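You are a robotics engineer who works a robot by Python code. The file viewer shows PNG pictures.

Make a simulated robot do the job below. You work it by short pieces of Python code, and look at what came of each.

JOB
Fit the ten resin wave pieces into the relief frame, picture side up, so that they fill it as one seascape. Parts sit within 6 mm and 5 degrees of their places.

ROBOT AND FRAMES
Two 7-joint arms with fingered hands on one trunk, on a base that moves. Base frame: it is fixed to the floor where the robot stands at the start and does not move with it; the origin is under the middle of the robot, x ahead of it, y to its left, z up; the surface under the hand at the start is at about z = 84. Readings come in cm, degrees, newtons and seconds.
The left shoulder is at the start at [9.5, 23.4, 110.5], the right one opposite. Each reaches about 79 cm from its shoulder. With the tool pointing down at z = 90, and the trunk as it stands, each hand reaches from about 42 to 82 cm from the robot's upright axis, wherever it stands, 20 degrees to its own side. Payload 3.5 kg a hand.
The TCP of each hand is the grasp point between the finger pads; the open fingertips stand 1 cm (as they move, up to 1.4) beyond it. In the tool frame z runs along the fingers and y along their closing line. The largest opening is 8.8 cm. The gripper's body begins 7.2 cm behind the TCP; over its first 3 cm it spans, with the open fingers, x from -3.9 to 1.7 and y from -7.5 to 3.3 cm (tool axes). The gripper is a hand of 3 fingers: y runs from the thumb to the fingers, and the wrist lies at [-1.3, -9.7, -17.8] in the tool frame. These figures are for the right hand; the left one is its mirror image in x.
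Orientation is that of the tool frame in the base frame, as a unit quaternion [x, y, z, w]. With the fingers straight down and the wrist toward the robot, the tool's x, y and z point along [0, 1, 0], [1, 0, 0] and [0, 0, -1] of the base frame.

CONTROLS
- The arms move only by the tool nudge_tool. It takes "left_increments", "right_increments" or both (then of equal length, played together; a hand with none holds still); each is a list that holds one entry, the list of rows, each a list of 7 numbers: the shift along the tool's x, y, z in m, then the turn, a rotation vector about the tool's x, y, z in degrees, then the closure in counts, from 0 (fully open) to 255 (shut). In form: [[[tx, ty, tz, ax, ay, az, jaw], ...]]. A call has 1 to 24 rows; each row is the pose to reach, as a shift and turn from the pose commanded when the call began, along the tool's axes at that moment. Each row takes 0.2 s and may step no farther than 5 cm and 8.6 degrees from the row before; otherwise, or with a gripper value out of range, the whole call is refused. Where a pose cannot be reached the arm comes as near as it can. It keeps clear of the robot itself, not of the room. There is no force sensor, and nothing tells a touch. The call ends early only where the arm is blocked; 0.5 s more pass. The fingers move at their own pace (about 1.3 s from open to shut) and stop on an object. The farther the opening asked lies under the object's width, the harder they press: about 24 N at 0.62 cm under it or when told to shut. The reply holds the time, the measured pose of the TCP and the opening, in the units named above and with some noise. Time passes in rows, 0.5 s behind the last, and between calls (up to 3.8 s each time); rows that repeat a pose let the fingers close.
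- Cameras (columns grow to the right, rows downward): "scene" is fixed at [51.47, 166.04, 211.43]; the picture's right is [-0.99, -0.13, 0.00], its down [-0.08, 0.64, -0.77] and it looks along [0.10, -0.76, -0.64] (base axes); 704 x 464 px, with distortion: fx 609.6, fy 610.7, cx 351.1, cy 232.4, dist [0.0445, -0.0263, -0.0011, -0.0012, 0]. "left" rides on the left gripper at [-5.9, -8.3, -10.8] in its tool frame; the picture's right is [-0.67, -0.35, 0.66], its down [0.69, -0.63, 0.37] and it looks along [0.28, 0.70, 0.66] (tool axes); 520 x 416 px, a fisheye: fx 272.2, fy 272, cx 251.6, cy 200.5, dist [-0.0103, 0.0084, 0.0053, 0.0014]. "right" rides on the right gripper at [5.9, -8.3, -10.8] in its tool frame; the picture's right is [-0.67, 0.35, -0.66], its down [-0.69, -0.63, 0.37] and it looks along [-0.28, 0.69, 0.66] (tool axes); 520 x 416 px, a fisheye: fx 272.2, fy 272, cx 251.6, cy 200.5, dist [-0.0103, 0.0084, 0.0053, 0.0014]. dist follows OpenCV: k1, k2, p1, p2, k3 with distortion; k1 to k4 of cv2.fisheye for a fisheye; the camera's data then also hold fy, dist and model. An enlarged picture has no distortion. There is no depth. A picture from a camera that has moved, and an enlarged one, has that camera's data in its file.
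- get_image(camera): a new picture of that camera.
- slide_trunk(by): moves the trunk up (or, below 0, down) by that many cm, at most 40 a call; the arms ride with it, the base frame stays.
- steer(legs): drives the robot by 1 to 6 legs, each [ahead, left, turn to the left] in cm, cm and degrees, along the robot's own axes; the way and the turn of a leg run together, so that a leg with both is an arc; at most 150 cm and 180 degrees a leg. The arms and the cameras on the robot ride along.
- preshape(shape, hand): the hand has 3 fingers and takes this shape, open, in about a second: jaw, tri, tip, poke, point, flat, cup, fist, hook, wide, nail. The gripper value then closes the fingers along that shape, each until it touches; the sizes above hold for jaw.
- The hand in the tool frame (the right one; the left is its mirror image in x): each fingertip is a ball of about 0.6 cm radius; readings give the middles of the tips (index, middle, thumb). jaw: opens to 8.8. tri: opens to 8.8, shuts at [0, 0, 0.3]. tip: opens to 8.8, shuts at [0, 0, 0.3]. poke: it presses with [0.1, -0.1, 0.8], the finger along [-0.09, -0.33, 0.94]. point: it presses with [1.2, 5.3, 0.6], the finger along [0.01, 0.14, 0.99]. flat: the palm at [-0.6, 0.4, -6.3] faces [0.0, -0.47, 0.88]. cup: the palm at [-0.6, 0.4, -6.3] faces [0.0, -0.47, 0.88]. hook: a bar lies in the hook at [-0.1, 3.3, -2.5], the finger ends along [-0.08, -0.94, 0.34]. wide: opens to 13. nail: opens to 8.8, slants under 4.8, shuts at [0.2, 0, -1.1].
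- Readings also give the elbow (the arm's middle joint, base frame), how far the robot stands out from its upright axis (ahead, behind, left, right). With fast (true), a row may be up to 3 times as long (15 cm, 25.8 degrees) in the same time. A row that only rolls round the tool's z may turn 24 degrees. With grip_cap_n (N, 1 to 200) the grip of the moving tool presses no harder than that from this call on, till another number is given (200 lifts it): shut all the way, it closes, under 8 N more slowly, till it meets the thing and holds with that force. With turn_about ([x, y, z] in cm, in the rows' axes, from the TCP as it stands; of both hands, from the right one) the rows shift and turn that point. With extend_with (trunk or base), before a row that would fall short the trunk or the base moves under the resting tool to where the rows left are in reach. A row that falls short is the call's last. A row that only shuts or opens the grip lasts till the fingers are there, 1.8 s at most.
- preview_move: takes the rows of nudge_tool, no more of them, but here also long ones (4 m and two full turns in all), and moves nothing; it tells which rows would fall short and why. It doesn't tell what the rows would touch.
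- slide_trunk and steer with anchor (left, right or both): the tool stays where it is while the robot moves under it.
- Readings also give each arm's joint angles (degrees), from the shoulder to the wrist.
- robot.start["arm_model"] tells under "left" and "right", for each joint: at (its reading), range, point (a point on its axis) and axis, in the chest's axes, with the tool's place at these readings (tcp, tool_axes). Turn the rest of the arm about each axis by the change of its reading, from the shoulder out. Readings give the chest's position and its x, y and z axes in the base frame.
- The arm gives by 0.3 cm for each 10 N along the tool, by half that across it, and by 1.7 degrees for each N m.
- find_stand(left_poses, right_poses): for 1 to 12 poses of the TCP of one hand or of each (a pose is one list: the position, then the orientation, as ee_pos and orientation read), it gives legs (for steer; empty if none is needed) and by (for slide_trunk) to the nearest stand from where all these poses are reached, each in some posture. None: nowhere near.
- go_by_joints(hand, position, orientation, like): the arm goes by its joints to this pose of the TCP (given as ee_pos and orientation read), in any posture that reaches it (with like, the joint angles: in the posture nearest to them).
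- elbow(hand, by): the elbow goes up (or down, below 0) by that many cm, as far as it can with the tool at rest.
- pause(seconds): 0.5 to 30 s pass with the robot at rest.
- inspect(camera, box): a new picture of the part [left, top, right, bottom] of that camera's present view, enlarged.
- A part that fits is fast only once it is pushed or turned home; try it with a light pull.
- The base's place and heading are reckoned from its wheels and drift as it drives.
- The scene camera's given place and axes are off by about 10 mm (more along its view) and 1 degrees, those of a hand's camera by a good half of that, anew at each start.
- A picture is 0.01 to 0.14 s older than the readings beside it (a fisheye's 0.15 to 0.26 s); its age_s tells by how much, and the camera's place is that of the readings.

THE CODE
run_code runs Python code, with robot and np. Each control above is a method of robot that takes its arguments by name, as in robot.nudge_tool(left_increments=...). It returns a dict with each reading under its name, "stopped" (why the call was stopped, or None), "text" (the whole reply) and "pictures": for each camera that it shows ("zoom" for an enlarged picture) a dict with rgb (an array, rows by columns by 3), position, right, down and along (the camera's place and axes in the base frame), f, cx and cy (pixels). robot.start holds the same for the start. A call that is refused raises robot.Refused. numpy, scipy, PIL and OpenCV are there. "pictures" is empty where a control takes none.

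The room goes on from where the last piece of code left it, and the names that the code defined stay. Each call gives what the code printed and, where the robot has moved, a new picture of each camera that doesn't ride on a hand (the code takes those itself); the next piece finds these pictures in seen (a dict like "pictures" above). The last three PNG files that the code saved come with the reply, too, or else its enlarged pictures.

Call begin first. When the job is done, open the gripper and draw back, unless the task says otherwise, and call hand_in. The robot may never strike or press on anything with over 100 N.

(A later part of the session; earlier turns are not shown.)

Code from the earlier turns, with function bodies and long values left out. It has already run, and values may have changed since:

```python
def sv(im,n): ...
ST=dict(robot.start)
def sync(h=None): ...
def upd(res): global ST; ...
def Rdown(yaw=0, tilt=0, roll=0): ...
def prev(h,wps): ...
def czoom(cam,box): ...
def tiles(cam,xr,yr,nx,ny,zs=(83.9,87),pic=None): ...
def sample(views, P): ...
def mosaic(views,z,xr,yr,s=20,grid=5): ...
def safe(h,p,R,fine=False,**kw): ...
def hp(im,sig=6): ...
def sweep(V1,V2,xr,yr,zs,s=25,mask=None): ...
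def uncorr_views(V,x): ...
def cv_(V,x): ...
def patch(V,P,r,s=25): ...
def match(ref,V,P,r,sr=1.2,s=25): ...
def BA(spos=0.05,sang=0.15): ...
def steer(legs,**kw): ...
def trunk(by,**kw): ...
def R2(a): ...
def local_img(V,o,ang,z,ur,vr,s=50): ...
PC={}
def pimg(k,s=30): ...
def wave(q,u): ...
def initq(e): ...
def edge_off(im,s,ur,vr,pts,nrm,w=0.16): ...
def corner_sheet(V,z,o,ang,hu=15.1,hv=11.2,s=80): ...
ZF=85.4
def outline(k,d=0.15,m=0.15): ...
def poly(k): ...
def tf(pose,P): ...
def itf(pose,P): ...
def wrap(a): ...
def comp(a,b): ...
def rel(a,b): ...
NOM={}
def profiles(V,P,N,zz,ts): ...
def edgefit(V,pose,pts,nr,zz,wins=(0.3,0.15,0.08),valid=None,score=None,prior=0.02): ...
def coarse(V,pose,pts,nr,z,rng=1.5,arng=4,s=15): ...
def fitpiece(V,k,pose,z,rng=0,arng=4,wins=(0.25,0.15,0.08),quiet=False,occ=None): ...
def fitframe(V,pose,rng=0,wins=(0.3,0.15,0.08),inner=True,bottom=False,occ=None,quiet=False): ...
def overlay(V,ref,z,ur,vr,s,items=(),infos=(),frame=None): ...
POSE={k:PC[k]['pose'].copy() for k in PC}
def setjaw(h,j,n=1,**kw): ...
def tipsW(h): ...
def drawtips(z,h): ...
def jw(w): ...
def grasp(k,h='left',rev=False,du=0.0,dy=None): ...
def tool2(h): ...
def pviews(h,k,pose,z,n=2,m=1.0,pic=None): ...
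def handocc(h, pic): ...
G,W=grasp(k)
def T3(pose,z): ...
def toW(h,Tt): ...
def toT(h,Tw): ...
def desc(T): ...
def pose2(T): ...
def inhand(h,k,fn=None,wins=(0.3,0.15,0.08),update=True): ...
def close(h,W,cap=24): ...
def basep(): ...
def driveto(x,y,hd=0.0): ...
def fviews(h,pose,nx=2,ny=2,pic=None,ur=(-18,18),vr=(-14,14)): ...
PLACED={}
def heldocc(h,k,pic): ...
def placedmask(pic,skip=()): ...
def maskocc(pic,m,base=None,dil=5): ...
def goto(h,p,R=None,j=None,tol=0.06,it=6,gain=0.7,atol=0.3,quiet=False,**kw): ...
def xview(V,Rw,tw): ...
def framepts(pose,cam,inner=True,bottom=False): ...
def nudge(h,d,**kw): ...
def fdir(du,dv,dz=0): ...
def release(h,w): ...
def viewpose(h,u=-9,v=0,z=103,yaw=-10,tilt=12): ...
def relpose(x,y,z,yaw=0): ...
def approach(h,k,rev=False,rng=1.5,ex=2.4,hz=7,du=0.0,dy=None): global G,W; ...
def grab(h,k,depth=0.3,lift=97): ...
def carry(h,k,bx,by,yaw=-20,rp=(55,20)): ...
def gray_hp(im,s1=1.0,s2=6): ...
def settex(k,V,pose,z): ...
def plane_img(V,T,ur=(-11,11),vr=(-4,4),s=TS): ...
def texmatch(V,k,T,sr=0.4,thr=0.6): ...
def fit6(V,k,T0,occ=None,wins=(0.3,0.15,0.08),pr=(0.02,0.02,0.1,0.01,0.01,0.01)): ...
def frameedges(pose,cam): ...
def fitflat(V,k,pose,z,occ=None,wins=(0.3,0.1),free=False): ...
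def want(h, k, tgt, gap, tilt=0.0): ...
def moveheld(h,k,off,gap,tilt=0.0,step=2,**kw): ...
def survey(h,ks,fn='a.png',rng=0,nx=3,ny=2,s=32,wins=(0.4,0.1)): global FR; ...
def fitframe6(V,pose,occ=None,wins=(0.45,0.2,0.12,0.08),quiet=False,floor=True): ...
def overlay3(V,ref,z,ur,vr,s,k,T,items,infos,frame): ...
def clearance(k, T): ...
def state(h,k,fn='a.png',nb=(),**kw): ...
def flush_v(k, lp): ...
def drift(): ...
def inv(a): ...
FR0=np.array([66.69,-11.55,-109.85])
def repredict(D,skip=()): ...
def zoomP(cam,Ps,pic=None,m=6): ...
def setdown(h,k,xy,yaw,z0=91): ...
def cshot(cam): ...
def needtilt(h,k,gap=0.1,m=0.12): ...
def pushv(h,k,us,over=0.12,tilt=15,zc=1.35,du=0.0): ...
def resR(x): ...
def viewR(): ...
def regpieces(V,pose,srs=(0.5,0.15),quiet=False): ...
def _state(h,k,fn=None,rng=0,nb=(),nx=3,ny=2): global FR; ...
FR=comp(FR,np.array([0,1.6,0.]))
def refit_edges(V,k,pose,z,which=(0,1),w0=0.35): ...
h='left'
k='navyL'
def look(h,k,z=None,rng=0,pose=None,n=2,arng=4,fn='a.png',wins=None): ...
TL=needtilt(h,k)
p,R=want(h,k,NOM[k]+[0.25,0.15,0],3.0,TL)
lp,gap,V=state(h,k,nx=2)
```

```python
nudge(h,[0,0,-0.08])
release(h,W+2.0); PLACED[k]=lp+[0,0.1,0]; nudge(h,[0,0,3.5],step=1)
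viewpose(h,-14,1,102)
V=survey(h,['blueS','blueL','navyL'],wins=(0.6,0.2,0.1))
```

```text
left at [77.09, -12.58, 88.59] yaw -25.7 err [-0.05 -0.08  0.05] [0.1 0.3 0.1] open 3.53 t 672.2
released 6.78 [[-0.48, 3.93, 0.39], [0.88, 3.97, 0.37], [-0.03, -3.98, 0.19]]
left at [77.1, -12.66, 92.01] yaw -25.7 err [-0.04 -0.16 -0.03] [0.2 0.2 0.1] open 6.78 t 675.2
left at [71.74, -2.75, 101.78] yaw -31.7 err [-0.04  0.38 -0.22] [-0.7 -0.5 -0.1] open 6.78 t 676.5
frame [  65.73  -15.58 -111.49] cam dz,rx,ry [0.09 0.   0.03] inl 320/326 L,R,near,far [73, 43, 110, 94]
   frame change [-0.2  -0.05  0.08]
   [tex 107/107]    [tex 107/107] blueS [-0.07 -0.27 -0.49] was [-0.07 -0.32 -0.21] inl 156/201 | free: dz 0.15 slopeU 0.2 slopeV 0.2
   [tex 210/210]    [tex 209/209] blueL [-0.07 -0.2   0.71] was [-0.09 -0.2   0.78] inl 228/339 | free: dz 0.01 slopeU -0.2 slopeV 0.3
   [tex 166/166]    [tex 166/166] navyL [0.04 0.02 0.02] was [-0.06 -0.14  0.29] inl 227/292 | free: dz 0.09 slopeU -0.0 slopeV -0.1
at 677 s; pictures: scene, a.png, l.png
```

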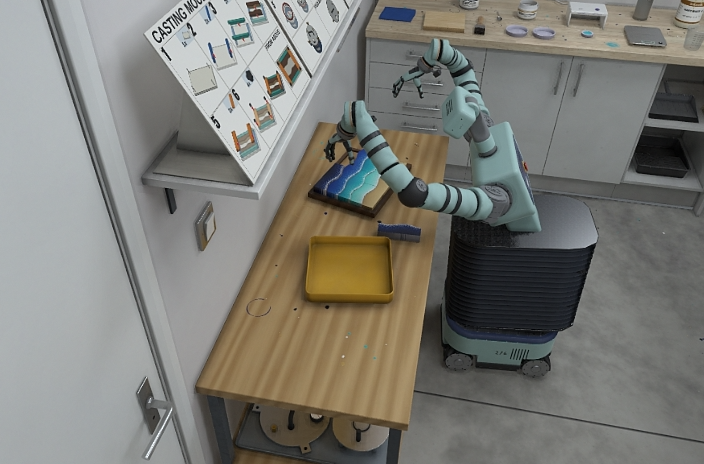

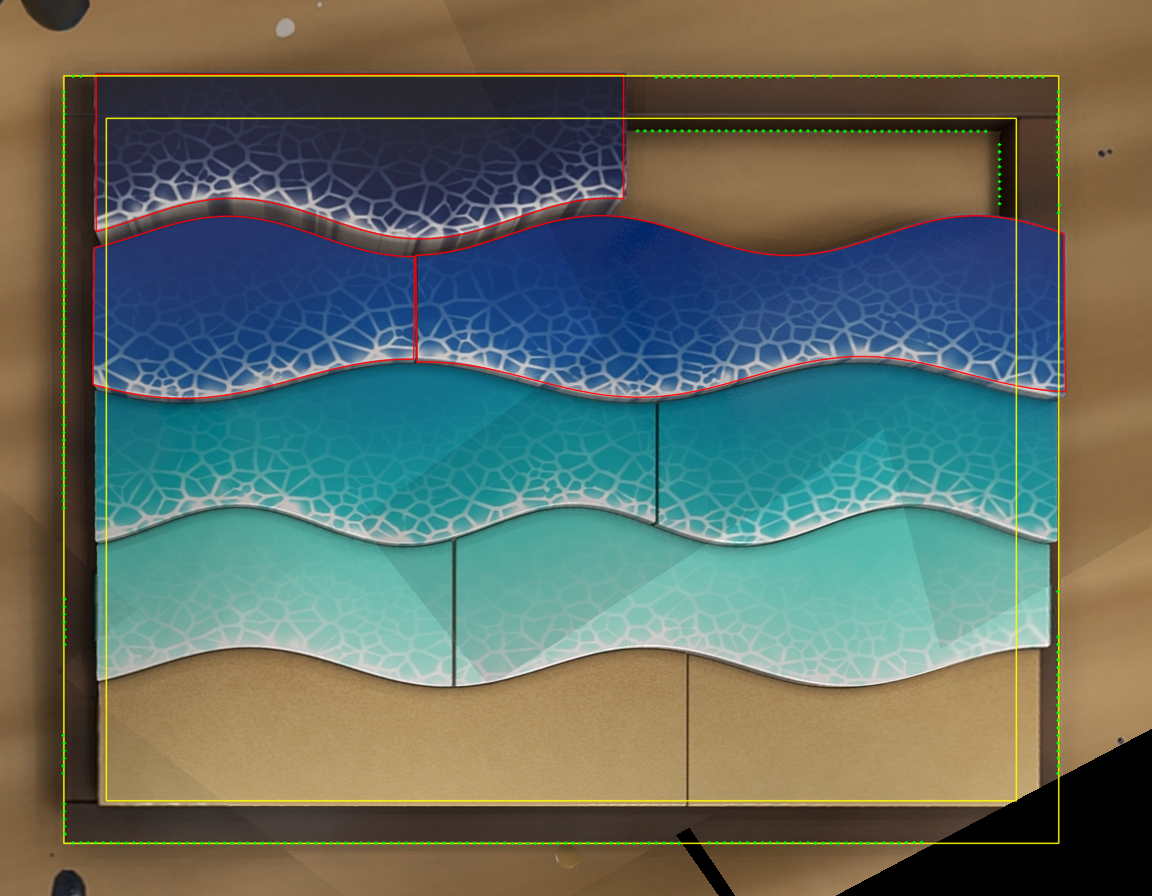

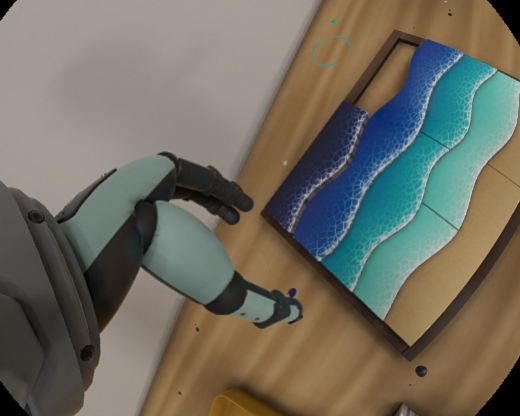

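```python
setjaw(h,245); setjaw(h,245,2); tp=np.array(ST['left_fingertips']); print(tp)
lpL=PLACED['navyL']; uend=lpL[0]+PC['navyL']['L']; R=Rdown(FR[2]+90,0)
P=lambda u,v,z:np.r_[tf(FR,np.array([u,v])),z]-R@tp[1]
goto(h,P(uend+1.4,10.2,91.5),R,it=1); goto(h,P(uend+1.4,10.2,87.65),R,it=2,step=1)
upd(robot.pause(seconds=0.5)); V=fviews(h,FR,2,2); f_,V,n=regpieces(V,FR); FR=f_
t=itf(FR,tipsW(h)[:,:2]); print(t.round(2),tipsW(h)[:,2].round(2),uend)
sv(overlay(V,FR,88.3,(-8,14),(2,15),45,[(kk,comp(FR,PLACED[kk]),ZF+PC[kk]['th']) for kk in PLACED],[],FR),'a.png')
```

```text
[[-0.49  0.71  0.28]
 [ 1.02  0.89  0.37]
 [ 0.05 -0.74  0.27]]
left at [72.99, -22.6, 91.87] yaw -21.3 err [-0.07 -0.24  0.  ] [ 0.2 -0.   0.1] [0.4] open 0.32 t 682.8
left at [73.02, -22.51, 88.0] yaw -21.3 err [-0.04 -0.15 -0.02] [0.  0.  0.1] [0.15, 0.18] open 0.32 t 685.0
reg [  65.53  -15.66 -111.39] cam [0.12 0.2  0.66] {'turqS': (17, [0.01, 0.02]), 'turqL': (39, [0.07, 0.01]), 'tealL': (132, [-0.0, 0.01]), 'tealS': (114, [0.03, -0.0]), 'blueS': (99, [0.0, -0.02]), 'blueL': (202, [-0.02, -0.01]), 'navyL': (138, [-0.0, 0.01])}
[[ 4.12 10.17]
 [ 2.61 10.35]
 [ 3.58  8.72]] [87.73 87.64 87.74] 1.2032682090949391
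at 686 s; pictures: scene, a.png
```

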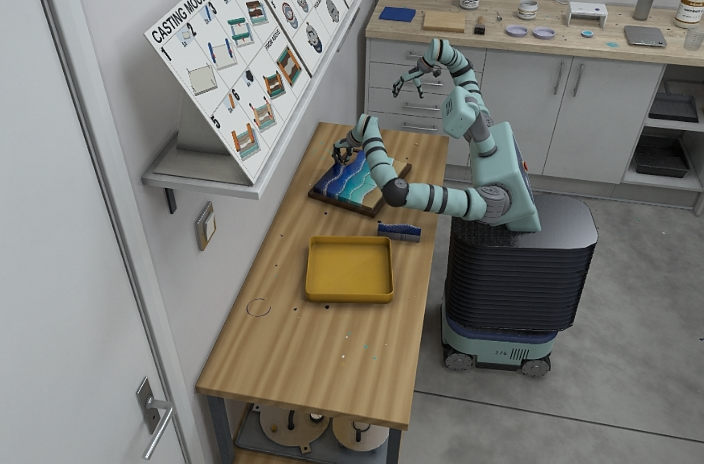

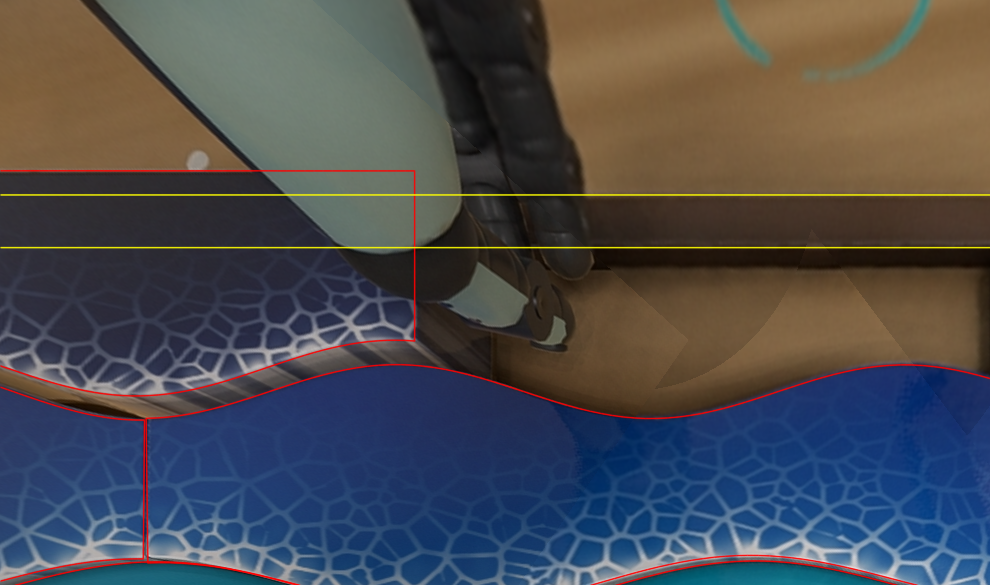

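```python
nudge(h,fdir(-0.4,-0.35,0),step=0.3); nudge(h,fdir(-0.65,0,0),step=0.15); print(itf(FR,tipsW(h)[:,:2]).round(2))
nudge(h,fdir(0.8,0.2,0.2),step=0.4); nudge(h,[0,0,4],step=1.5); setjaw(h,60)
viewpose(h,-14,1,102)
V=survey(h,['blueS','blueL','navyL'],wins=(0.4,0.1))
```

```text
left at [73.03, -21.96, 87.93] yaw -21.3 err [ 0.14 -0.07 -0.13] [-0.   0.   0.1] open 0.32 t 686.3
left at [73.04, -21.27, 88.07] yaw -21.3 err [-0.09  0.02  0.01] [-0.   0.   0.1] open 0.32 t 687.5
[[2.97 9.74]
 [1.56 9.81]
 [2.43 8.29]]
left at [72.98, -22.11, 88.24] yaw -21.3 err [-0.04 -0.   -0.02] [0.1 0.1 0.1] open 0.34 t 688.4
left at [73.16, -22.22, 92.35] yaw -21.3 err [ 0.14 -0.11  0.09] [0.1 0.1 0.1] open 0.34 t 689.4
left at [71.56, -2.95, 101.97] yaw -31.6 err [-0.01  0.04 -0.03] [-0.5  0.2 -0.1] open 6.99 t 692.2
frame [  65.81  -15.68 -111.31] cam dz,rx,ry [ 0.05 -0.03  0.01] inl 331/338 L,R,near,far [69, 50, 114, 98]
   frame change [-0.09  0.26  0.08]
   [tex 107/107]    [tex 107/107] blueS [-0.05 -0.33 -0.48] was [-0.07 -0.27 -0.49] inl 185/195 | free: dz 0.15 slopeU 0.2 slopeV 0.2
   [tex 212/212]    [tex 211/211] blueL [-0.06 -0.2   0.73] was [-0.07 -0.2   0.71] inl 222/340 | free: dz -0.00 slopeU -0.1 slopeV 0.4
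   [tex 166/166]    [tex 166/166] navyL [-0.06 -0.    0.06] was [0.04 0.02 0.02] inl 229/293 | free: dz 0.08 slopeU -0.1 slopeV -0.1
at 693 s; pictures: scene, a.png, l.png
```

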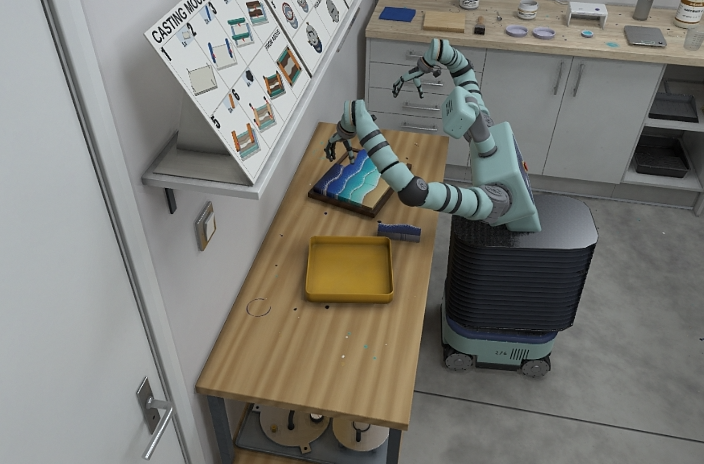

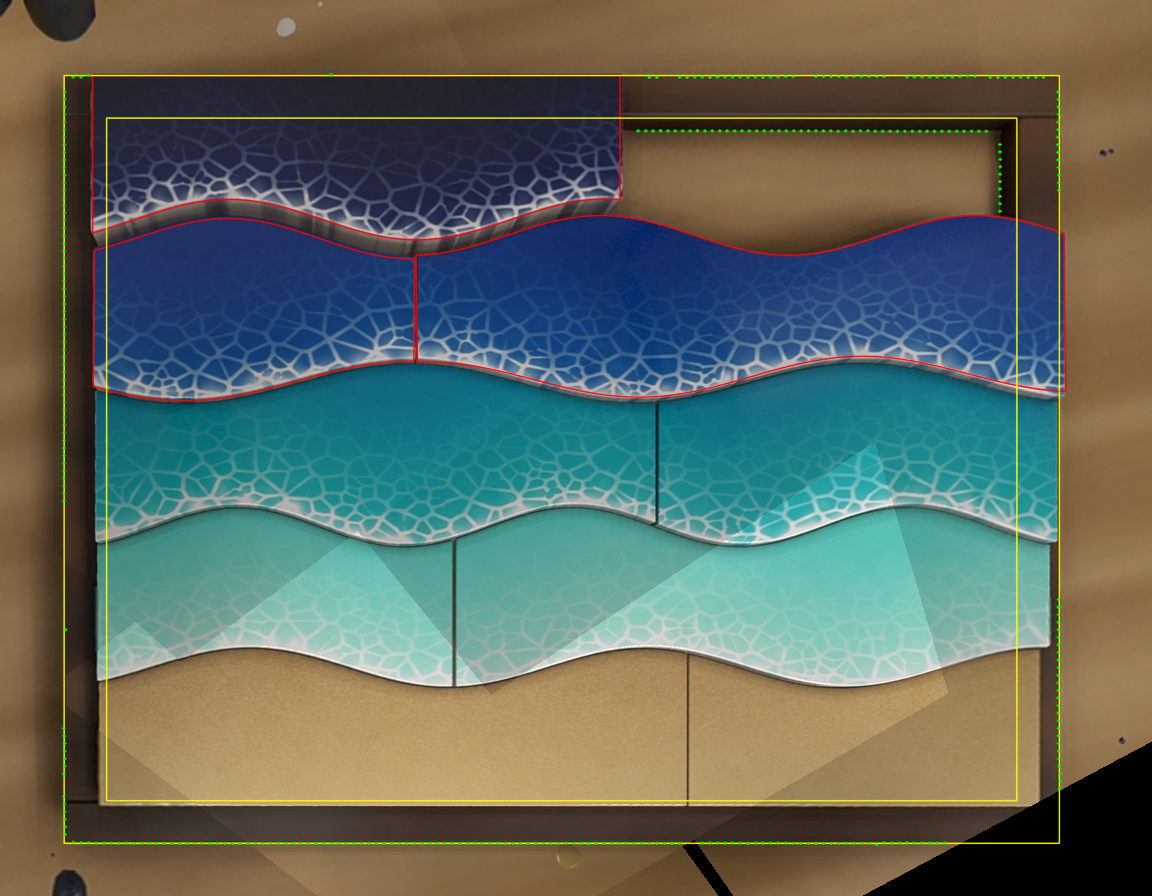

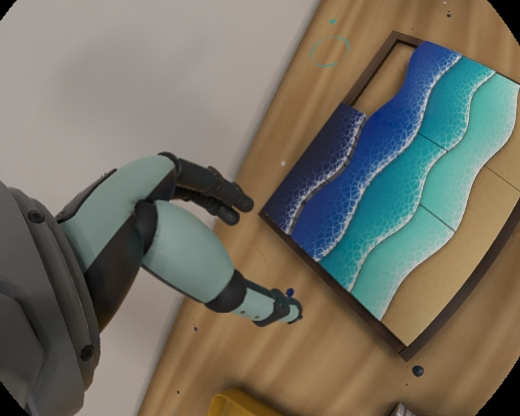

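```python
repredict(comp(FR,inv(FR0))); k='navyS'; print(POSE[k])
safe(h,*relpose(55,22,100,0)); trunk(5,anchor='both'); driveto(-7,-11)
safe(h,[50,12,97],Rdown(40))
ok=approach(h,k,rng=1.0,ex=2.0,dy=4)
```

```text
[51.398 12.037 -3.26 ]
left at [60.82, 1.66, 99.63] yaw -0.4 err [-0.23  0.23 -0.37] [ 0.2  0.2 -0.1] open 6.99 t 694.2
trunk None [14.72, -20.15, 97.89] [0.9278, -0.0061, -0.3731] [61.1, 1.53, 99.73] [51.02, -48.79, 101.76]
steer None [-6.71, -10.77, -0.5] t 697.5
left at [50.08, 11.86, 97.06] yaw 40.2 err [ 0.08 -0.14  0.06] [ 0.1 -0.2  0.2] open 6.99 t 699.2
grasp [-0.05 -0.17 94.  ] W 4.73 world [51.3 11.9 90.7]
left at [51.61, 11.93, 93.63] yaw 90.6 err [ 0.27  0.06 -0.17] [-0.5  0.2 -0.2] open 6.99 t 701.1
   [tex 82/82] navyS xy [51.78 12.2 ] z 86.68 ang -3.41  slopeU 0.0 slopeV -0.0 change [ 0.37  0.19 -0.15]
at 702 s; pictures: scene, a.png, l.png
```

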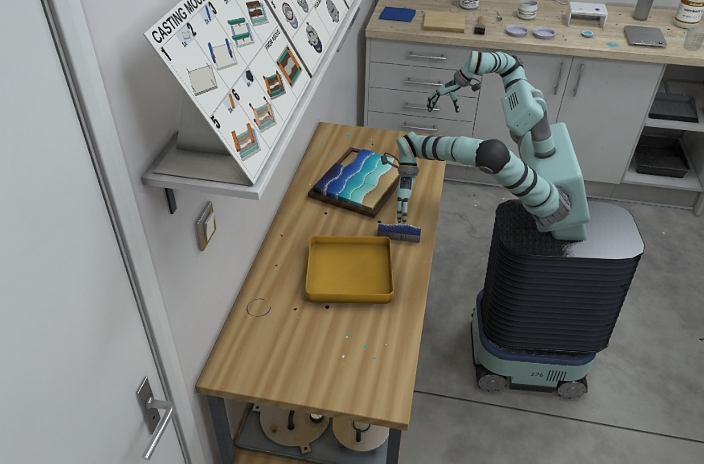

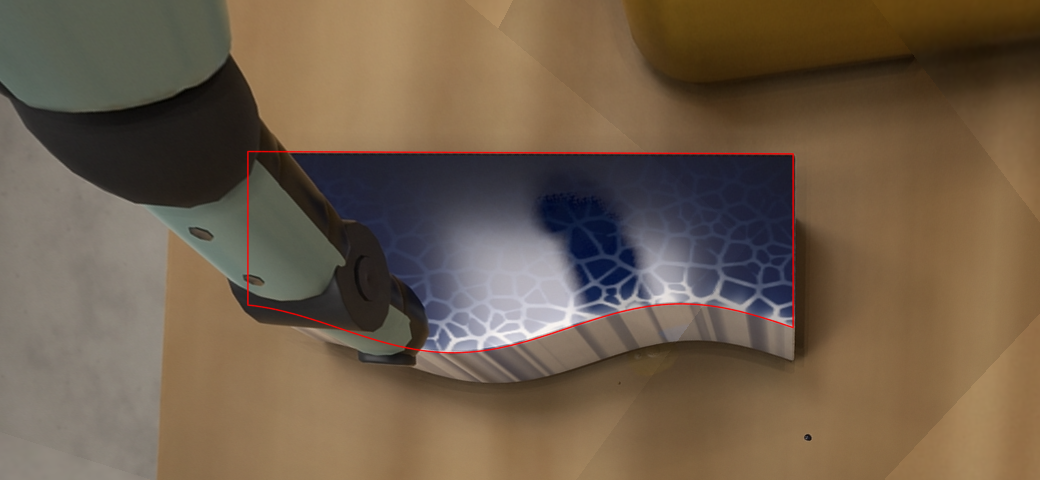

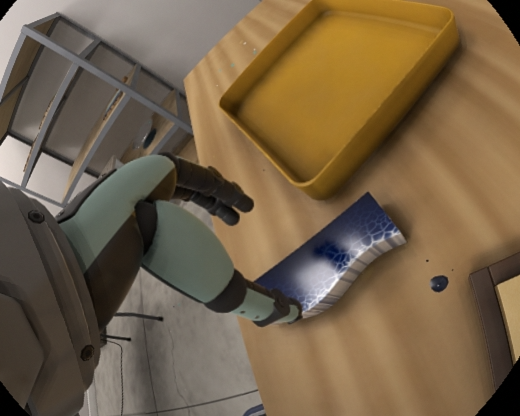

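```python
ok=grab(h,k,depth=0.28); print(ok)
if ok:
    safe(h,[52,8,97],Rdown(-18),step=2.5,astep=6); sync(); driveto(3,-34); upd(robot.pause(seconds=0.5)); inhand(h,k,wins=(0.45,0.2,0.08))
    p,R=want(h,k,NOM[k]+[0.3,0.0,0],6.5); safe(h,p,R,step=2.5)
    lp,gap,V=state(h,k,rng=1)
```

```text
left at [51.71, 12.13, 88.52] yaw 90.5 err [-0.01  0.09  0.12] [ 0.1  0.1 -0.1] [0.32, 0.22] open 6.99 t 703.7
   [tex 83/83] navyS xy [51.66 12.16] z 86.79 ang -3.40  slopeU 0.0 slopeV -0.0 change [-0.12 -0.05  0.  ]
left at [51.74, 12.01, 86.5] yaw 90.1 err [ 0.14  0.02 -0.02] [ 0.   0.  -0.5] [0.25, 0.11, 0.13, 0.15] open 6.99 t 707.3
closed 3.71 W 4.73 [[-0.52, 2.28, 0.34], [1.05, 2.48, 0.24], [0.05, -2.99, 0.31]] [51.74, 12.01, 86.47]
   [tex 68/68] navyS xy [51.71 11.88] z 86.77 ang -3.78  slopeU 0.0 slopeV -0.0 change [ 0.07 -0.27 -0.37]
   [tex 66/66] inhand navyS xy [51.71 11.87] z 86.78 ang -3.81  slopeU 0.1 slopeV -0.1 inl 125/161 slip [ 0.   -0.01 -0.02] [-0.1 -0.1 -0. ]
left at [51.56, 11.95, 87.99] yaw 90.1 err [-0.18 -0.06 -0.11] [-0.1 -0.   0. ] open 3.58 t 711.3
   [tex 67/67] inhand navyS xy [51.55 11.83] z 88.40 ang -3.76  slopeU 0.4 slopeV 0.1 inl 133/161 slip [-0.   -0.01 -0.03] [ 0.1 -0.4  0. ]
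grip depth [0.65 0.54 0.6 ] open 3.58
left at [51.57, 12.09, 96.84] yaw 90.1 err [-0.17  0.08 -0.16] [-0.1 -0.   0. ] open 3.58 t 713.1
True
left at [52.08, 8.0, 96.96] yaw -17.7 err [ 0.08  0.   -0.04] [-0.   0.3  0.3] open 3.55 t 717.3
steer None [3.11, -34.46, -0.6] t 719.5
   [tex 67/67] inhand navyS xy [ 62.06 -15.75] z 97.23 ang -111.86  slopeU 1.0 slopeV -0.9 inl 125/156 slip [ 0.01 -0.02 -0.  ] [-1.  -0.5 -0.3]
left at [71.17, -26.72, 94.37] yaw -17.5 err [-0.12  0.11 -0.14] [ 0.1  0.3 -0.4] open 3.55 t 722.3
reg [  65.69  -16.   -111.6 ] cam [0.19 0.12 0.64] {'sandL': (36, [0.01, -0.02]), 'sandS': (6, [0.13, -0.02]), 'turqS': (69, [-0.01, -0.0]), 'turqL': (181, [0.06, 0.0]), 'tealL': (135, [0.0, 0.01]), 'tealS': (127, [0.0, 0.0]), 'blueS': (103, [-0.0, 0.04]), 'blueL': (190, [-0.06, -0.02]), 'navyL': (114, [0.01, -0.01])}
   frame change [ 0.34  0.   -0.29] inl 912
   rim fit vs pieces [0.02 0.02 0.06] 69
   [tex 63/63] inhand navyS xy [ 70.9 -26.6] z 94.74 ang -111.86  slopeU 0.1 slopeV -1.0 inl 134/161 slip [ 0.   -0.13  0.08] [-0.7 -0.1 -0.2]
== navyS bottom off nominal [-0.13 -0.3  -0.26] gap 6.38..6.49 u 1.13..14.78 v 5.90..10.95 tips z [93.43 93.5  93.49] depth [0.66 0.58 0.7 ]
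   clear {'blueL': [-0.05, 0.11], 'navyL end': 0.03}
at 723 s; pictures: scene, b.png, a.png, l.png
```

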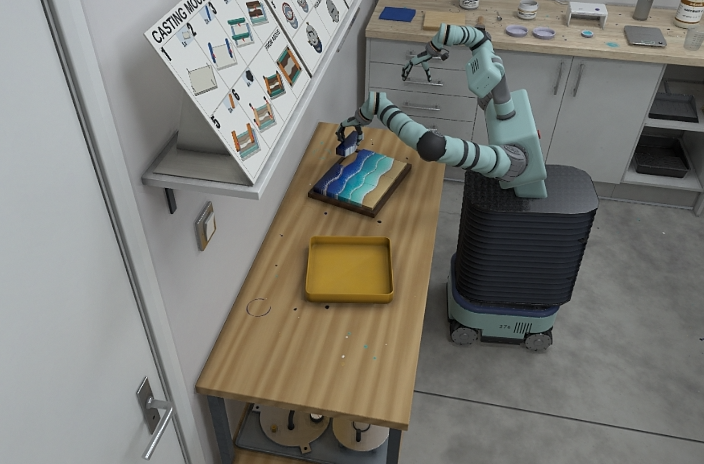

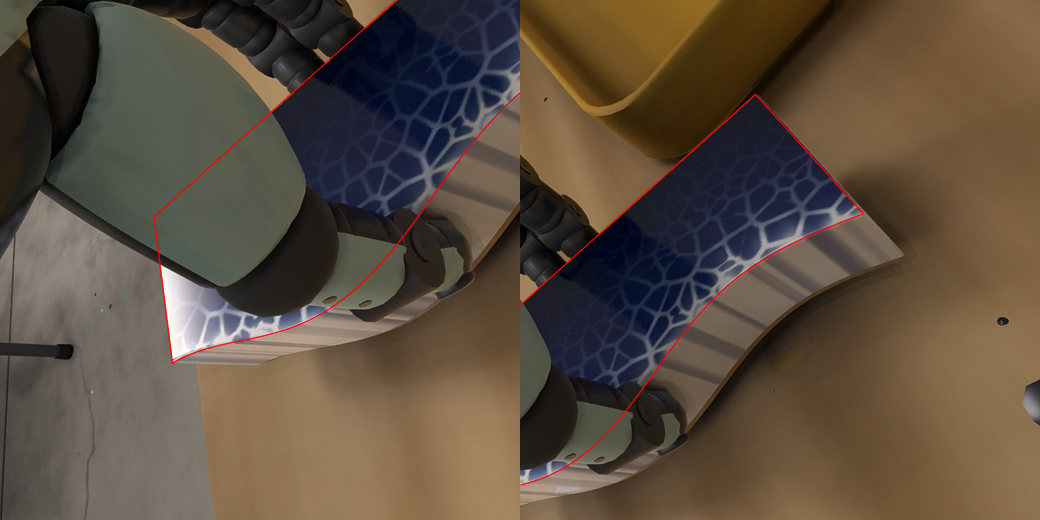

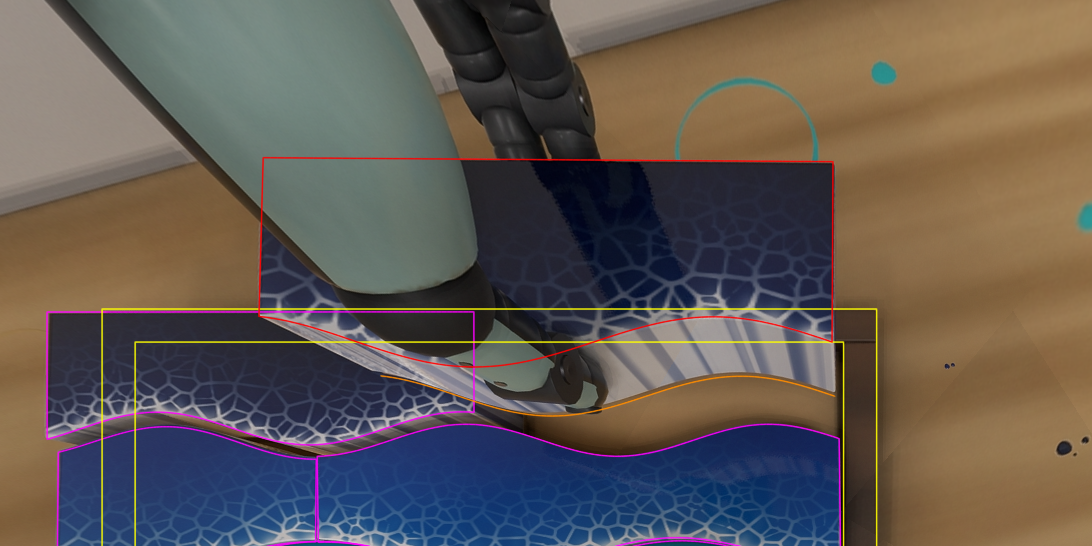

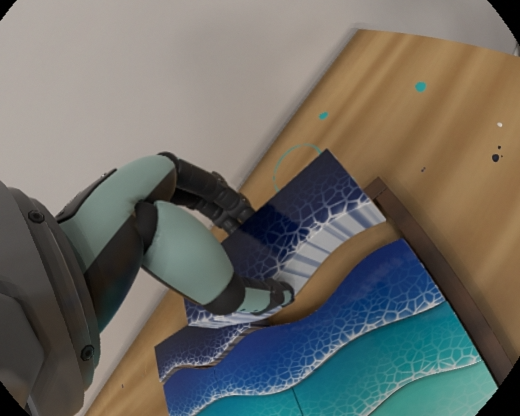

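```python
TL=needtilt(h,k); print('tilt',TL)
p,R=want(h,k,NOM[k]+[0.3,0.2,0],3.3,TL); print(prev(h,[(p,R)]).split('\n')[0])
moveheld(h,k,[0.3,0.2,0],3.3,tilt=TL,it=0)
lp,gap,V=state(h,k,fn=None,nx=2)
moveheld(h,k,[0.25,0.15,0],1.1,tilt=TL,it=0,step=0.5)
lp,gap,V=state(h,k,fn=None,nx=2)
moveheld(h,k,[-0.03,-0.2,0],0.95,tilt=TL,it=0,step=0.15,astep=0.7)
lp,gap,V=state(h,k)
```

```text
tilt 13.5
every row is in reach
left at [72.1, -27.47, 91.65] yaw -17.0 err [0.13 0.04 0.04] [-0.2 -0.1  0.2] [] open 3.55 t 723.8
reg [  65.7   -16.05 -111.57] cam [0.06 0.23 0.71] {'sandL': (76, [0.03, -0.02]), 'sandS': (43, [0.1, -0.02]), 'turqS': (98, [-0.01, 0.01]), 'turqL': (160, [0.05, 0.01]), 'tealL': (159, [0.01, 0.01]), 'tealS': (126, [-0.0, 0.01]), 'blueS': (100, [-0.01, 0.05]), 'blueL': (199, [-0.06, -0.02]), 'navyL': (129, [0.0, -0.01])}
   frame change [0.04 0.03 0.03] inl 1006
   rim fit vs pieces [ 0.   -0.03  0.07] 110
   [tex 64/64] inhand navyS xy [ 71.91 -27.38] z 91.93 ang -111.45  slopeU -0.2 slopeV -13.5 inl 130/163 slip [-0.02 -0.03 -0.13] [-0.2  0.3  0. ]
== navyS bottom off nominal [0.16 0.27 0.12] gap 3.18..4.37 u 1.42..15.07 v 6.53..11.41 tips z [90.2  90.25 91.38] depth [0.52 0.45 0.57]
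   clear {'blueL': [0.64, 0.76], 'navyL end': 0.33}
left at [72.02, -27.68, 89.87] yaw -17.0 err [ 0.02 -0.15  0.34] [ 0.2 -0.1  0.1] [] open 3.52 t 726.3
reg [  65.85  -16.06 -111.61] cam [0.03 0.18 0.66] {'sandL': (15, [0.06, -0.02]), 'turqS': (90, [-0.0, 0.0]), 'turqL': (162, [0.07, -0.0]), 'tealL': (129, [0.0, 0.01]), 'tealS': (120, [0.01, 0.01]), 'blueS': (93, [-0.0, 0.04]), 'blueL': (198, [-0.05, -0.02]), 'navyL': (149, [0.0, -0.01])}
   frame change [-0.04  0.15 -0.05] inl 909
   rim fit vs pieces [ 0.02 -0.02  0.1 ] 115
   [tex 61/61] inhand navyS xy [ 71.83 -27.5 ] z 90.12 ang -113.31  slopeU -0.1 slopeV -13.3 inl 122/155 slip [-0.07 -0.   -0.04] [ 0.2  0.4 -1.8]
== navyS bottom off nominal [ 0.32  0.11 -1.69] gap 1.39..2.55 u 1.54..15.27 v 6.43..11.48 tips z [88.53 88.48 89.7 ] depth [0.42 0.43 0.46]
   clear {'blueL': [0.39, 0.79], 'navyL end': 0.44}
left at [71.75, -27.06, 89.31] yaw -15.6 err [-0.16  0.17 -0.1 ] [ 0.2 -0.2 -0.3] [] open 3.52 t 728.1
reg [  65.79  -15.93 -111.72] cam [0.09 0.16 0.74] {'sandL': (26, [0.05, -0.02]), 'turqS': (80, [-0.01, 0.0]), 'turqL': (168, [0.06, 0.0]), 'tealL': (145, [0.01, 0.01]), 'tealS': (123, [0.0, 0.0]), 'blueS': (98, [-0.01, 0.04]), 'blueL': (201, [-0.05, -0.02]), 'navyL': (149, [0.0, -0.01])}
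   frame change [-0.1  -0.1  -0.11] inl 953
   rim fit vs pieces [ 0.   -0.05  0.1 ] 103
   [tex 62/62] inhand navyS xy [ 71.47 -26.99] z 89.63 ang -110.52  slopeU -0.2 slopeV -13.3 inl 113/143 slip [ 0.13 -0.02  0.03] [ 0.1 -0.4  1.3]
== navyS bottom off nominal [ 0.09 -0.3   1.2 ] gap 0.89..2.06 u 1.31..15.04 v 5.93..10.95 tips z [87.95 87.92 89.09] depth [0.49 0.5  0.56]
   clear {'blueL': [-0.01, 0.27], 'navyL end': 0.22}
at 729 s; pictures: scene, a.png, l.png
```

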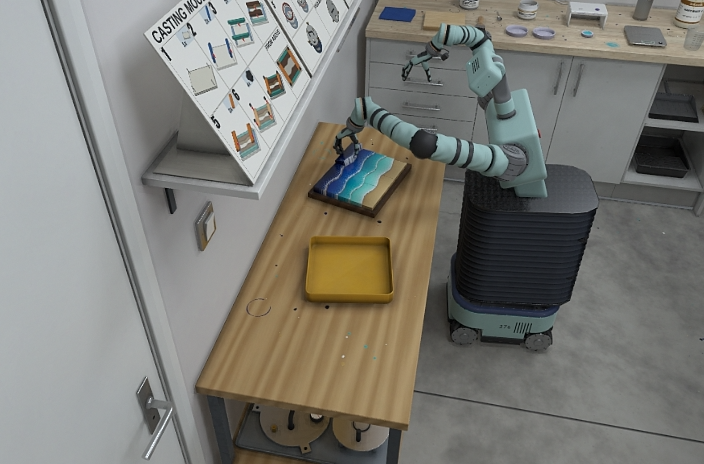

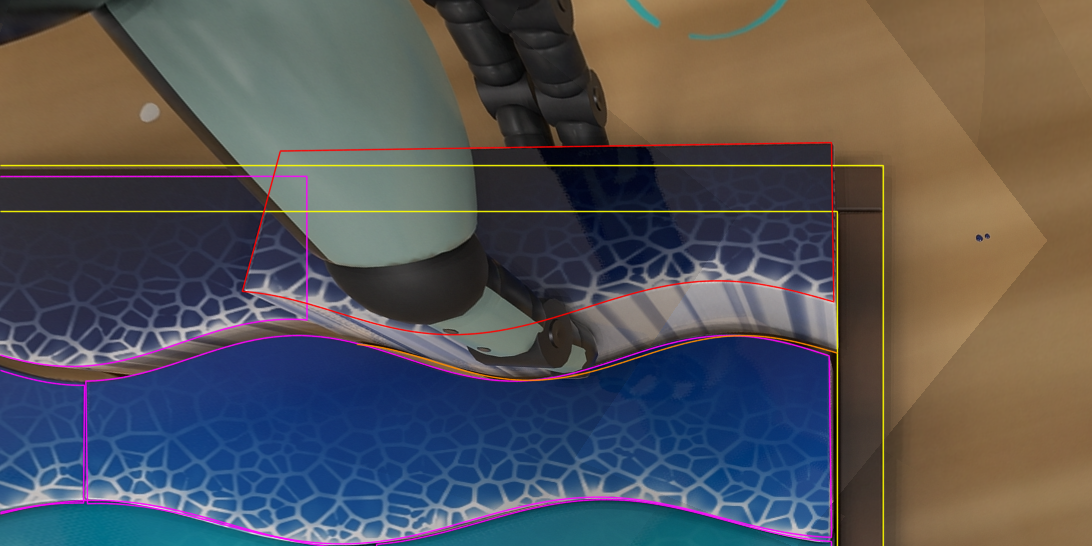

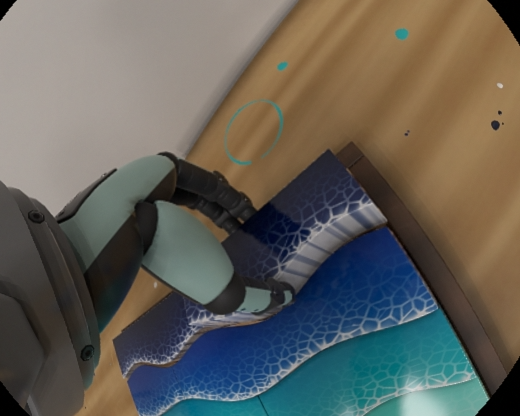

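```python
moveheld(h,k,[-0.05,-0.25,0.6],0.87,tilt=TL,it=0,step=0.1,astep=0.4)
lp,gap,V=state(h,k,nx=2)
```

```text
left at [71.81, -27.03, 89.27] yaw -16.0 err [-0.05 -0.08 -0.03] [-0.   0.2  0.2] [] open 3.52 t 729.5
reg [  65.7   -16.02 -111.72] cam [ 0.1  -0.    0.79] {'sandL': (25, [0.06, -0.02]), 'turqS': (91, [-0.01, 0.0]), 'turqL': (160, [0.07, -0.0]), 'tealL': (144, [0.01, 0.01]), 'tealS': (121, [0.01, 0.01]), 'blueS': (91, [-0.01, 0.04]), 'blueL': (200, [-0.05, -0.02]), 'navyL': (150, [0.0, -0.01])}
   frame change [ 0.11 -0.05 -0.  ] inl 934
   rim fit vs pieces [ 0.01 -0.03  0.12] 114
   [tex 62/62] inhand navyS xy [ 71.51 -26.99] z 89.59 ang -110.91  slopeU 0.3 slopeV -13.6 inl 119/149 slip [ 0.04 -0.   -0.  ] [ 0.  -0.2 -0.1]
== navyS bottom off nominal [-0.02 -0.22  0.81] gap 0.82..2.02 u 1.22..14.90 v 6.03..10.98 tips z [87.9  87.87 89.06] depth [0.49 0.5  0.56]
   clear {'blueL': [0.1, 0.27], 'navyL end': 0.12}
at 730 s; pictures: scene, a.png, l.png
```

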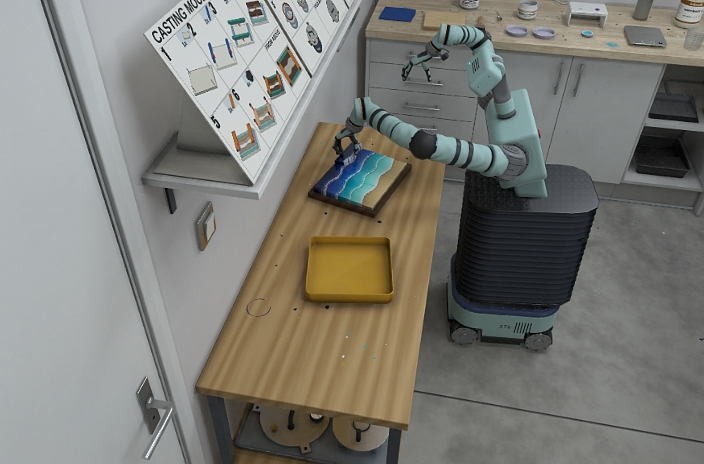

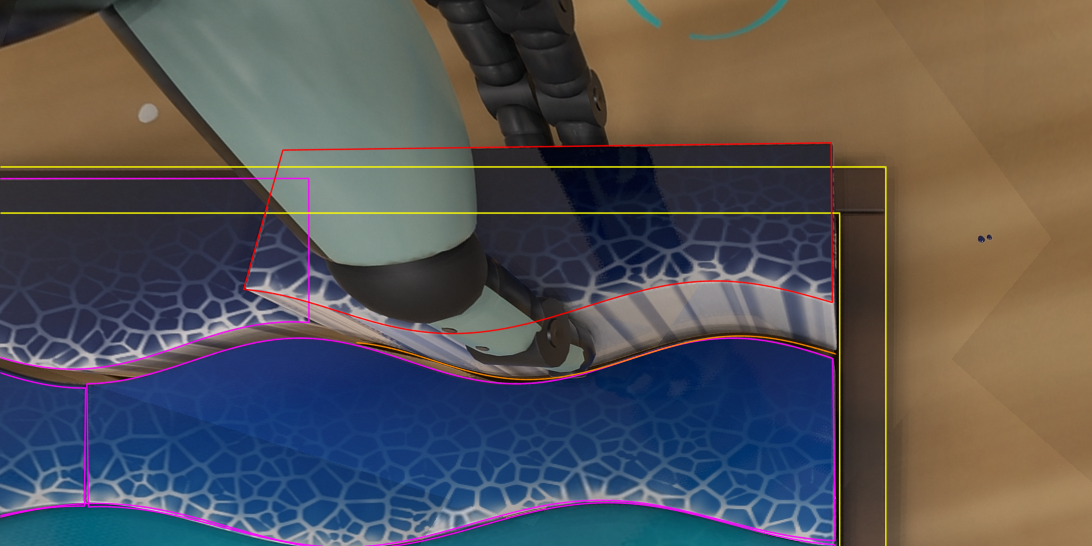

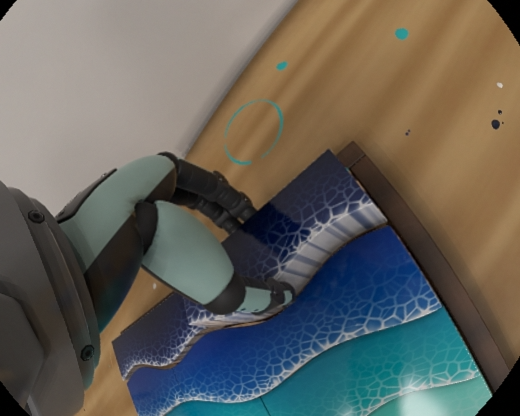

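```python
h='left';k='navyS'
nudge(h,fdir(-0.02,0,-0.68),step=0.16)
lp,gap,V=state(h,k,nx=2)
print(lp,gap)
```

```text
left at [71.86, -27.26, 88.52] yaw -15.9 err [-0.01 -0.33 -0.1 ] [-0.   0.1  0.4] open 3.52 t 731.2
reg [  65.75  -16.15 -111.74] cam [0.06 0.01 0.8 ] {'turqS': (90, [-0.0, -0.0]), 'turqL': (159, [0.07, -0.0]), 'tealL': (147, [0.01, 0.01]), 'tealS': (120, [0.01, 0.01]), 'blueS': (86, [-0.01, 0.04]), 'blueL': (199, [-0.05, -0.02]), 'navyL': (160, [0.0, -0.01])}
   frame change [ 0.1   0.1  -0.02] inl 910
   rim fit vs pieces [ 0.02 -0.01  0.13] 100
   [tex 63/63] inhand navyS xy [ 71.55 -27.22] z 88.81 ang -110.94  slopeU 0.2 slopeV -13.6 inl 103/139 slip [-0.    0.01 -0.04] [ 0.   0.1 -0. ]
== navyS bottom off nominal [ 0.07 -0.19  0.8 ] gap 0.04..1.24 u 1.31..15.00 v 6.05..11.01 tips z [87.16 87.13 88.32] depth [0.45 0.46 0.52]
   clear {'blueL': [0.14, 0.33], 'navyL end': 0.21}
[8.154 8.805 0.801] 0.0374713810068954
at 732 s; pictures: scene, a.png, l.png
```

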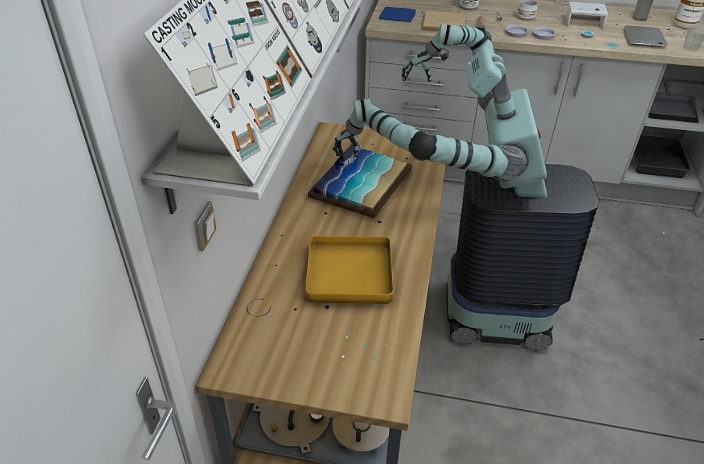

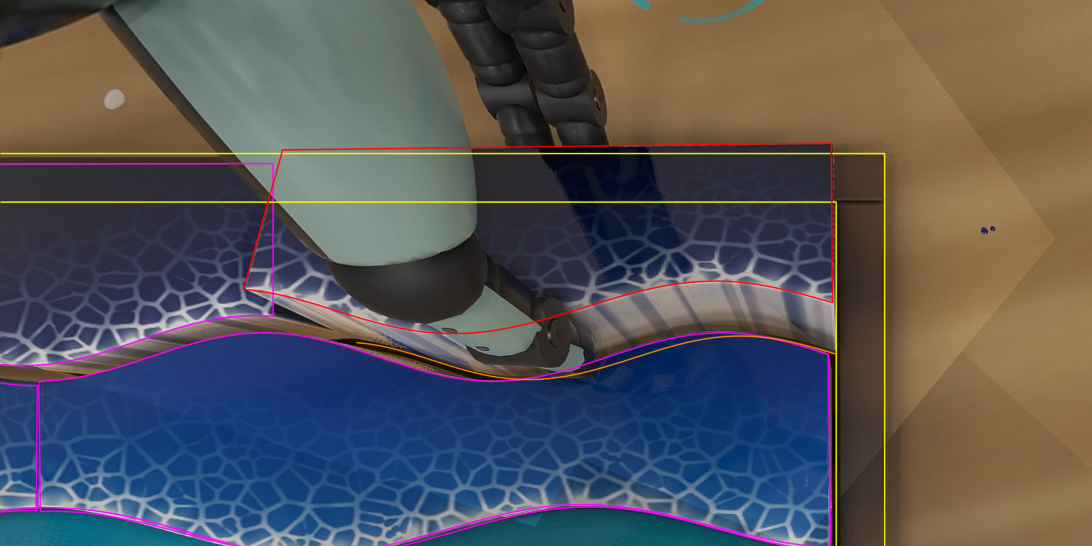

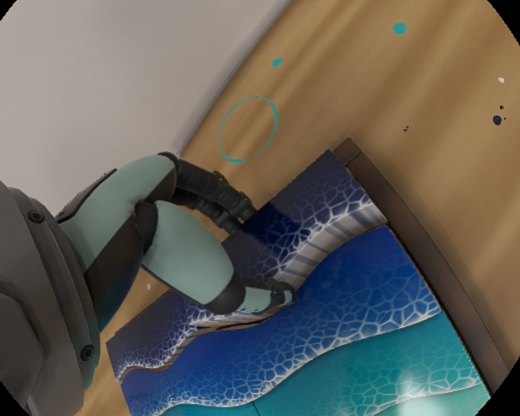

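```python
nudge(h,fdir(-0.07,0,0),step=0.1)
release(h,W+2.0); PLACED[k]=lp+np.array([-0.07,0.1,0]); nudge(h,[0,0,3.5],step=1)
from PIL import Image
im=robot.get_image(camera='left')['pictures']['left']['rgb']
Image.fromarray(im).resize((1040,832)).save('l.png')
```

```text
left at [71.76, -27.05, 88.62] yaw -16.0 err [-0.13 -0.18  0.  ] [-0.   0.2  0.2] open 3.52 t 732.2
released 6.87 [[-0.52, 3.88, 0.4], [0.85, 3.88, 0.34], [-0.06, -4.12, 0.29]]
left at [71.88, -27.05, 91.96] yaw -16.0 err [-0.01 -0.18 -0.16] [-0.   0.2  0.2] open 6.87 t 735.4
at 735 s; pictures: scene, l.png
```

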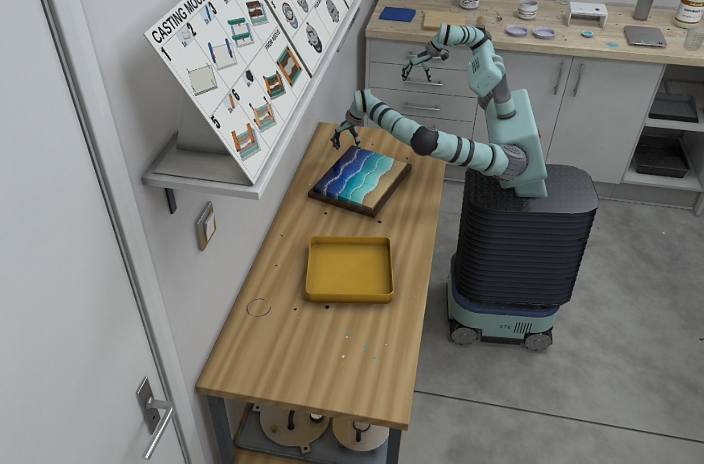

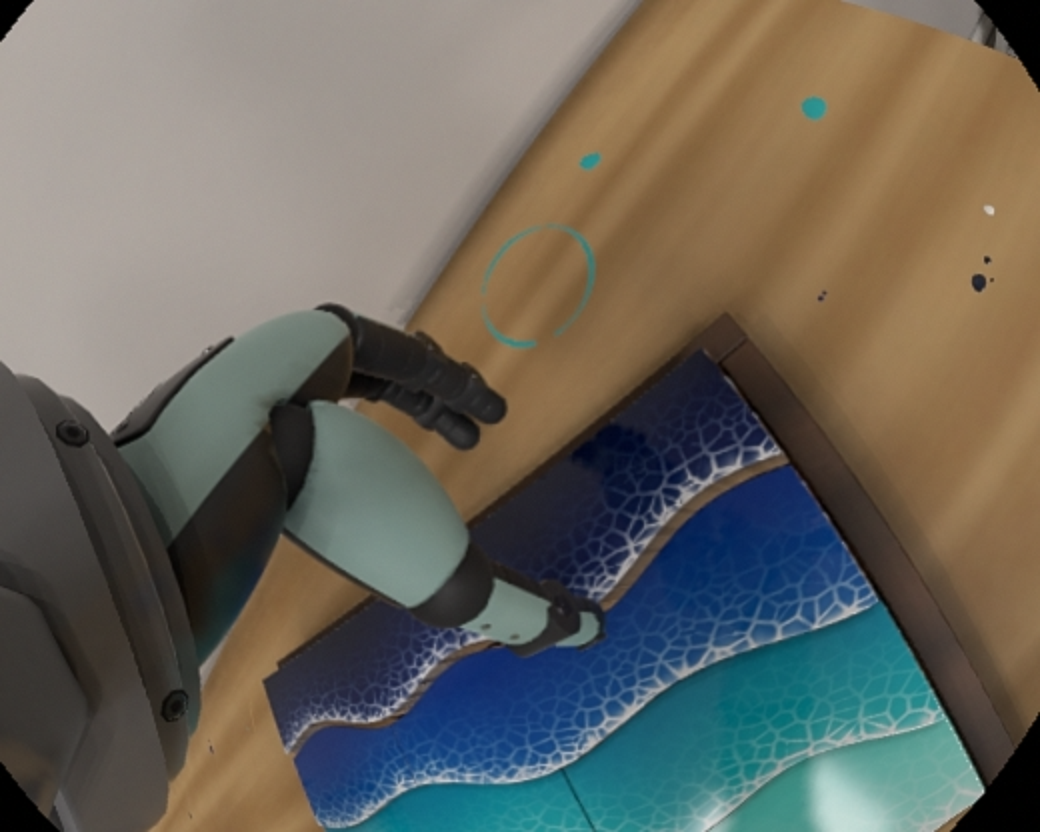

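```python
nudge(h,[0,0,5],step=2)
```

```text
left at [71.93, -27.11, 97.0] yaw -16.0 err [ 0.04 -0.24 -0.12] [-0.   0.2  0.2] open 6.87 t 736.4
at 736 s; pictures: scene
```

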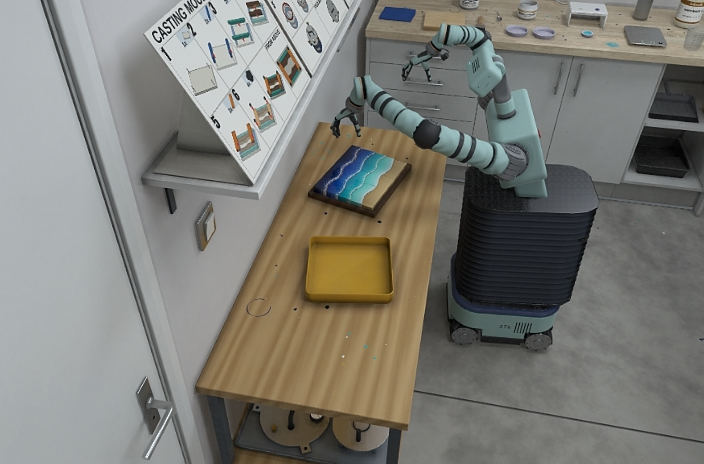

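```python
r=viewpose(h,-12,4,102)
if r is not False:
    V=survey(h,list(PLACED),wins=(0.6,0.2,0.1),rng=1.0)
```

```text
left at [74.06, -6.58, 102.36] yaw -31.8 err [ 0.15 -0.09  0.36] [-0. -0. -0.] open 6.87 t 738.7
frame [  66.05  -16.12 -111.63] cam dz,rx,ry [ 0.02  0.01 -0.19] inl 328/329 L,R,near,far [99, 21, 87, 121]
   frame change [-0.14  0.27  0.1 ]
   [tex 209/209]    [tex 209/209] sandL [-0.06 -0.01  0.1 ] was [-0.09 -0.04  0.07] inl 334/335 | free: dz 0.01 slopeU -0.1 slopeV -0.0
   [tex 69/69]    [tex 69/69] sandS [-0.16 -0.05  0.07] was [-0.21 -0.08  0.09] inl 100/165 | free: dz 0.08 slopeU -0.4 slopeV 0.2
   [tex 98/98]    [tex 98/98] turqS [-0.07 -0.13  0.43] was [-0.09 -0.15  0.57] inl 202/231 | free: dz 0.12 slopeU 0.6 slopeV 0.5
   [tex 191/191]    [tex 191/191] turqL [-0.06 -0.14  0.36] was [-0.11 -0.17  0.37] inl 210/269 | free: dz 0.01 slopeU -0.1 slopeV 0.1
   [tex 171/171]    [tex 172/172] tealL [-0.03 -0.18 -0.48] was [-0.06 -0.19 -0.4 ] inl 125/280 | free: dz 0.08 slopeU -0.2 slopeV 1.8
   [tex 128/128]    [tex 128/128] tealS [ 0.03 -0.11  0.32] was [-0.02 -0.12  0.36] inl 104/186 | free: dz 0.08 slopeU -0.7 slopeV 0.0
   [tex 109/109]    [tex 109/109] blueS [-0.04 -0.3  -0.48] was [-0.05 -0.33 -0.48] inl 188/193 | free: dz 0.16 slopeU 0.1 slopeV 0.3
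   [tex 211/211]    [tex 211/211] blueL [-0.06 -0.19  0.69] was [-0.06 -0.2   0.73] inl 235/338 | free: dz 0.01 slopeU -0.3 slopeV 0.4
   [tex 166/166]    [tex 166/166] navyL [-0.06  0.    0.01] was [-0.06 -0.    0.06] inl 231/298 | free: dz 0.11 slopeU -0.1 slopeV 0.4
   [tex 127/127]    [tex 127/127] navyS [-0.02  0.08  0.16] was [ 0.   -0.09  0.8 ] inl 165/259 | free: dz 0.10 slopeU -0.3 slopeV 0.4
at 739 s; pictures: scene, a.png, l.png
```

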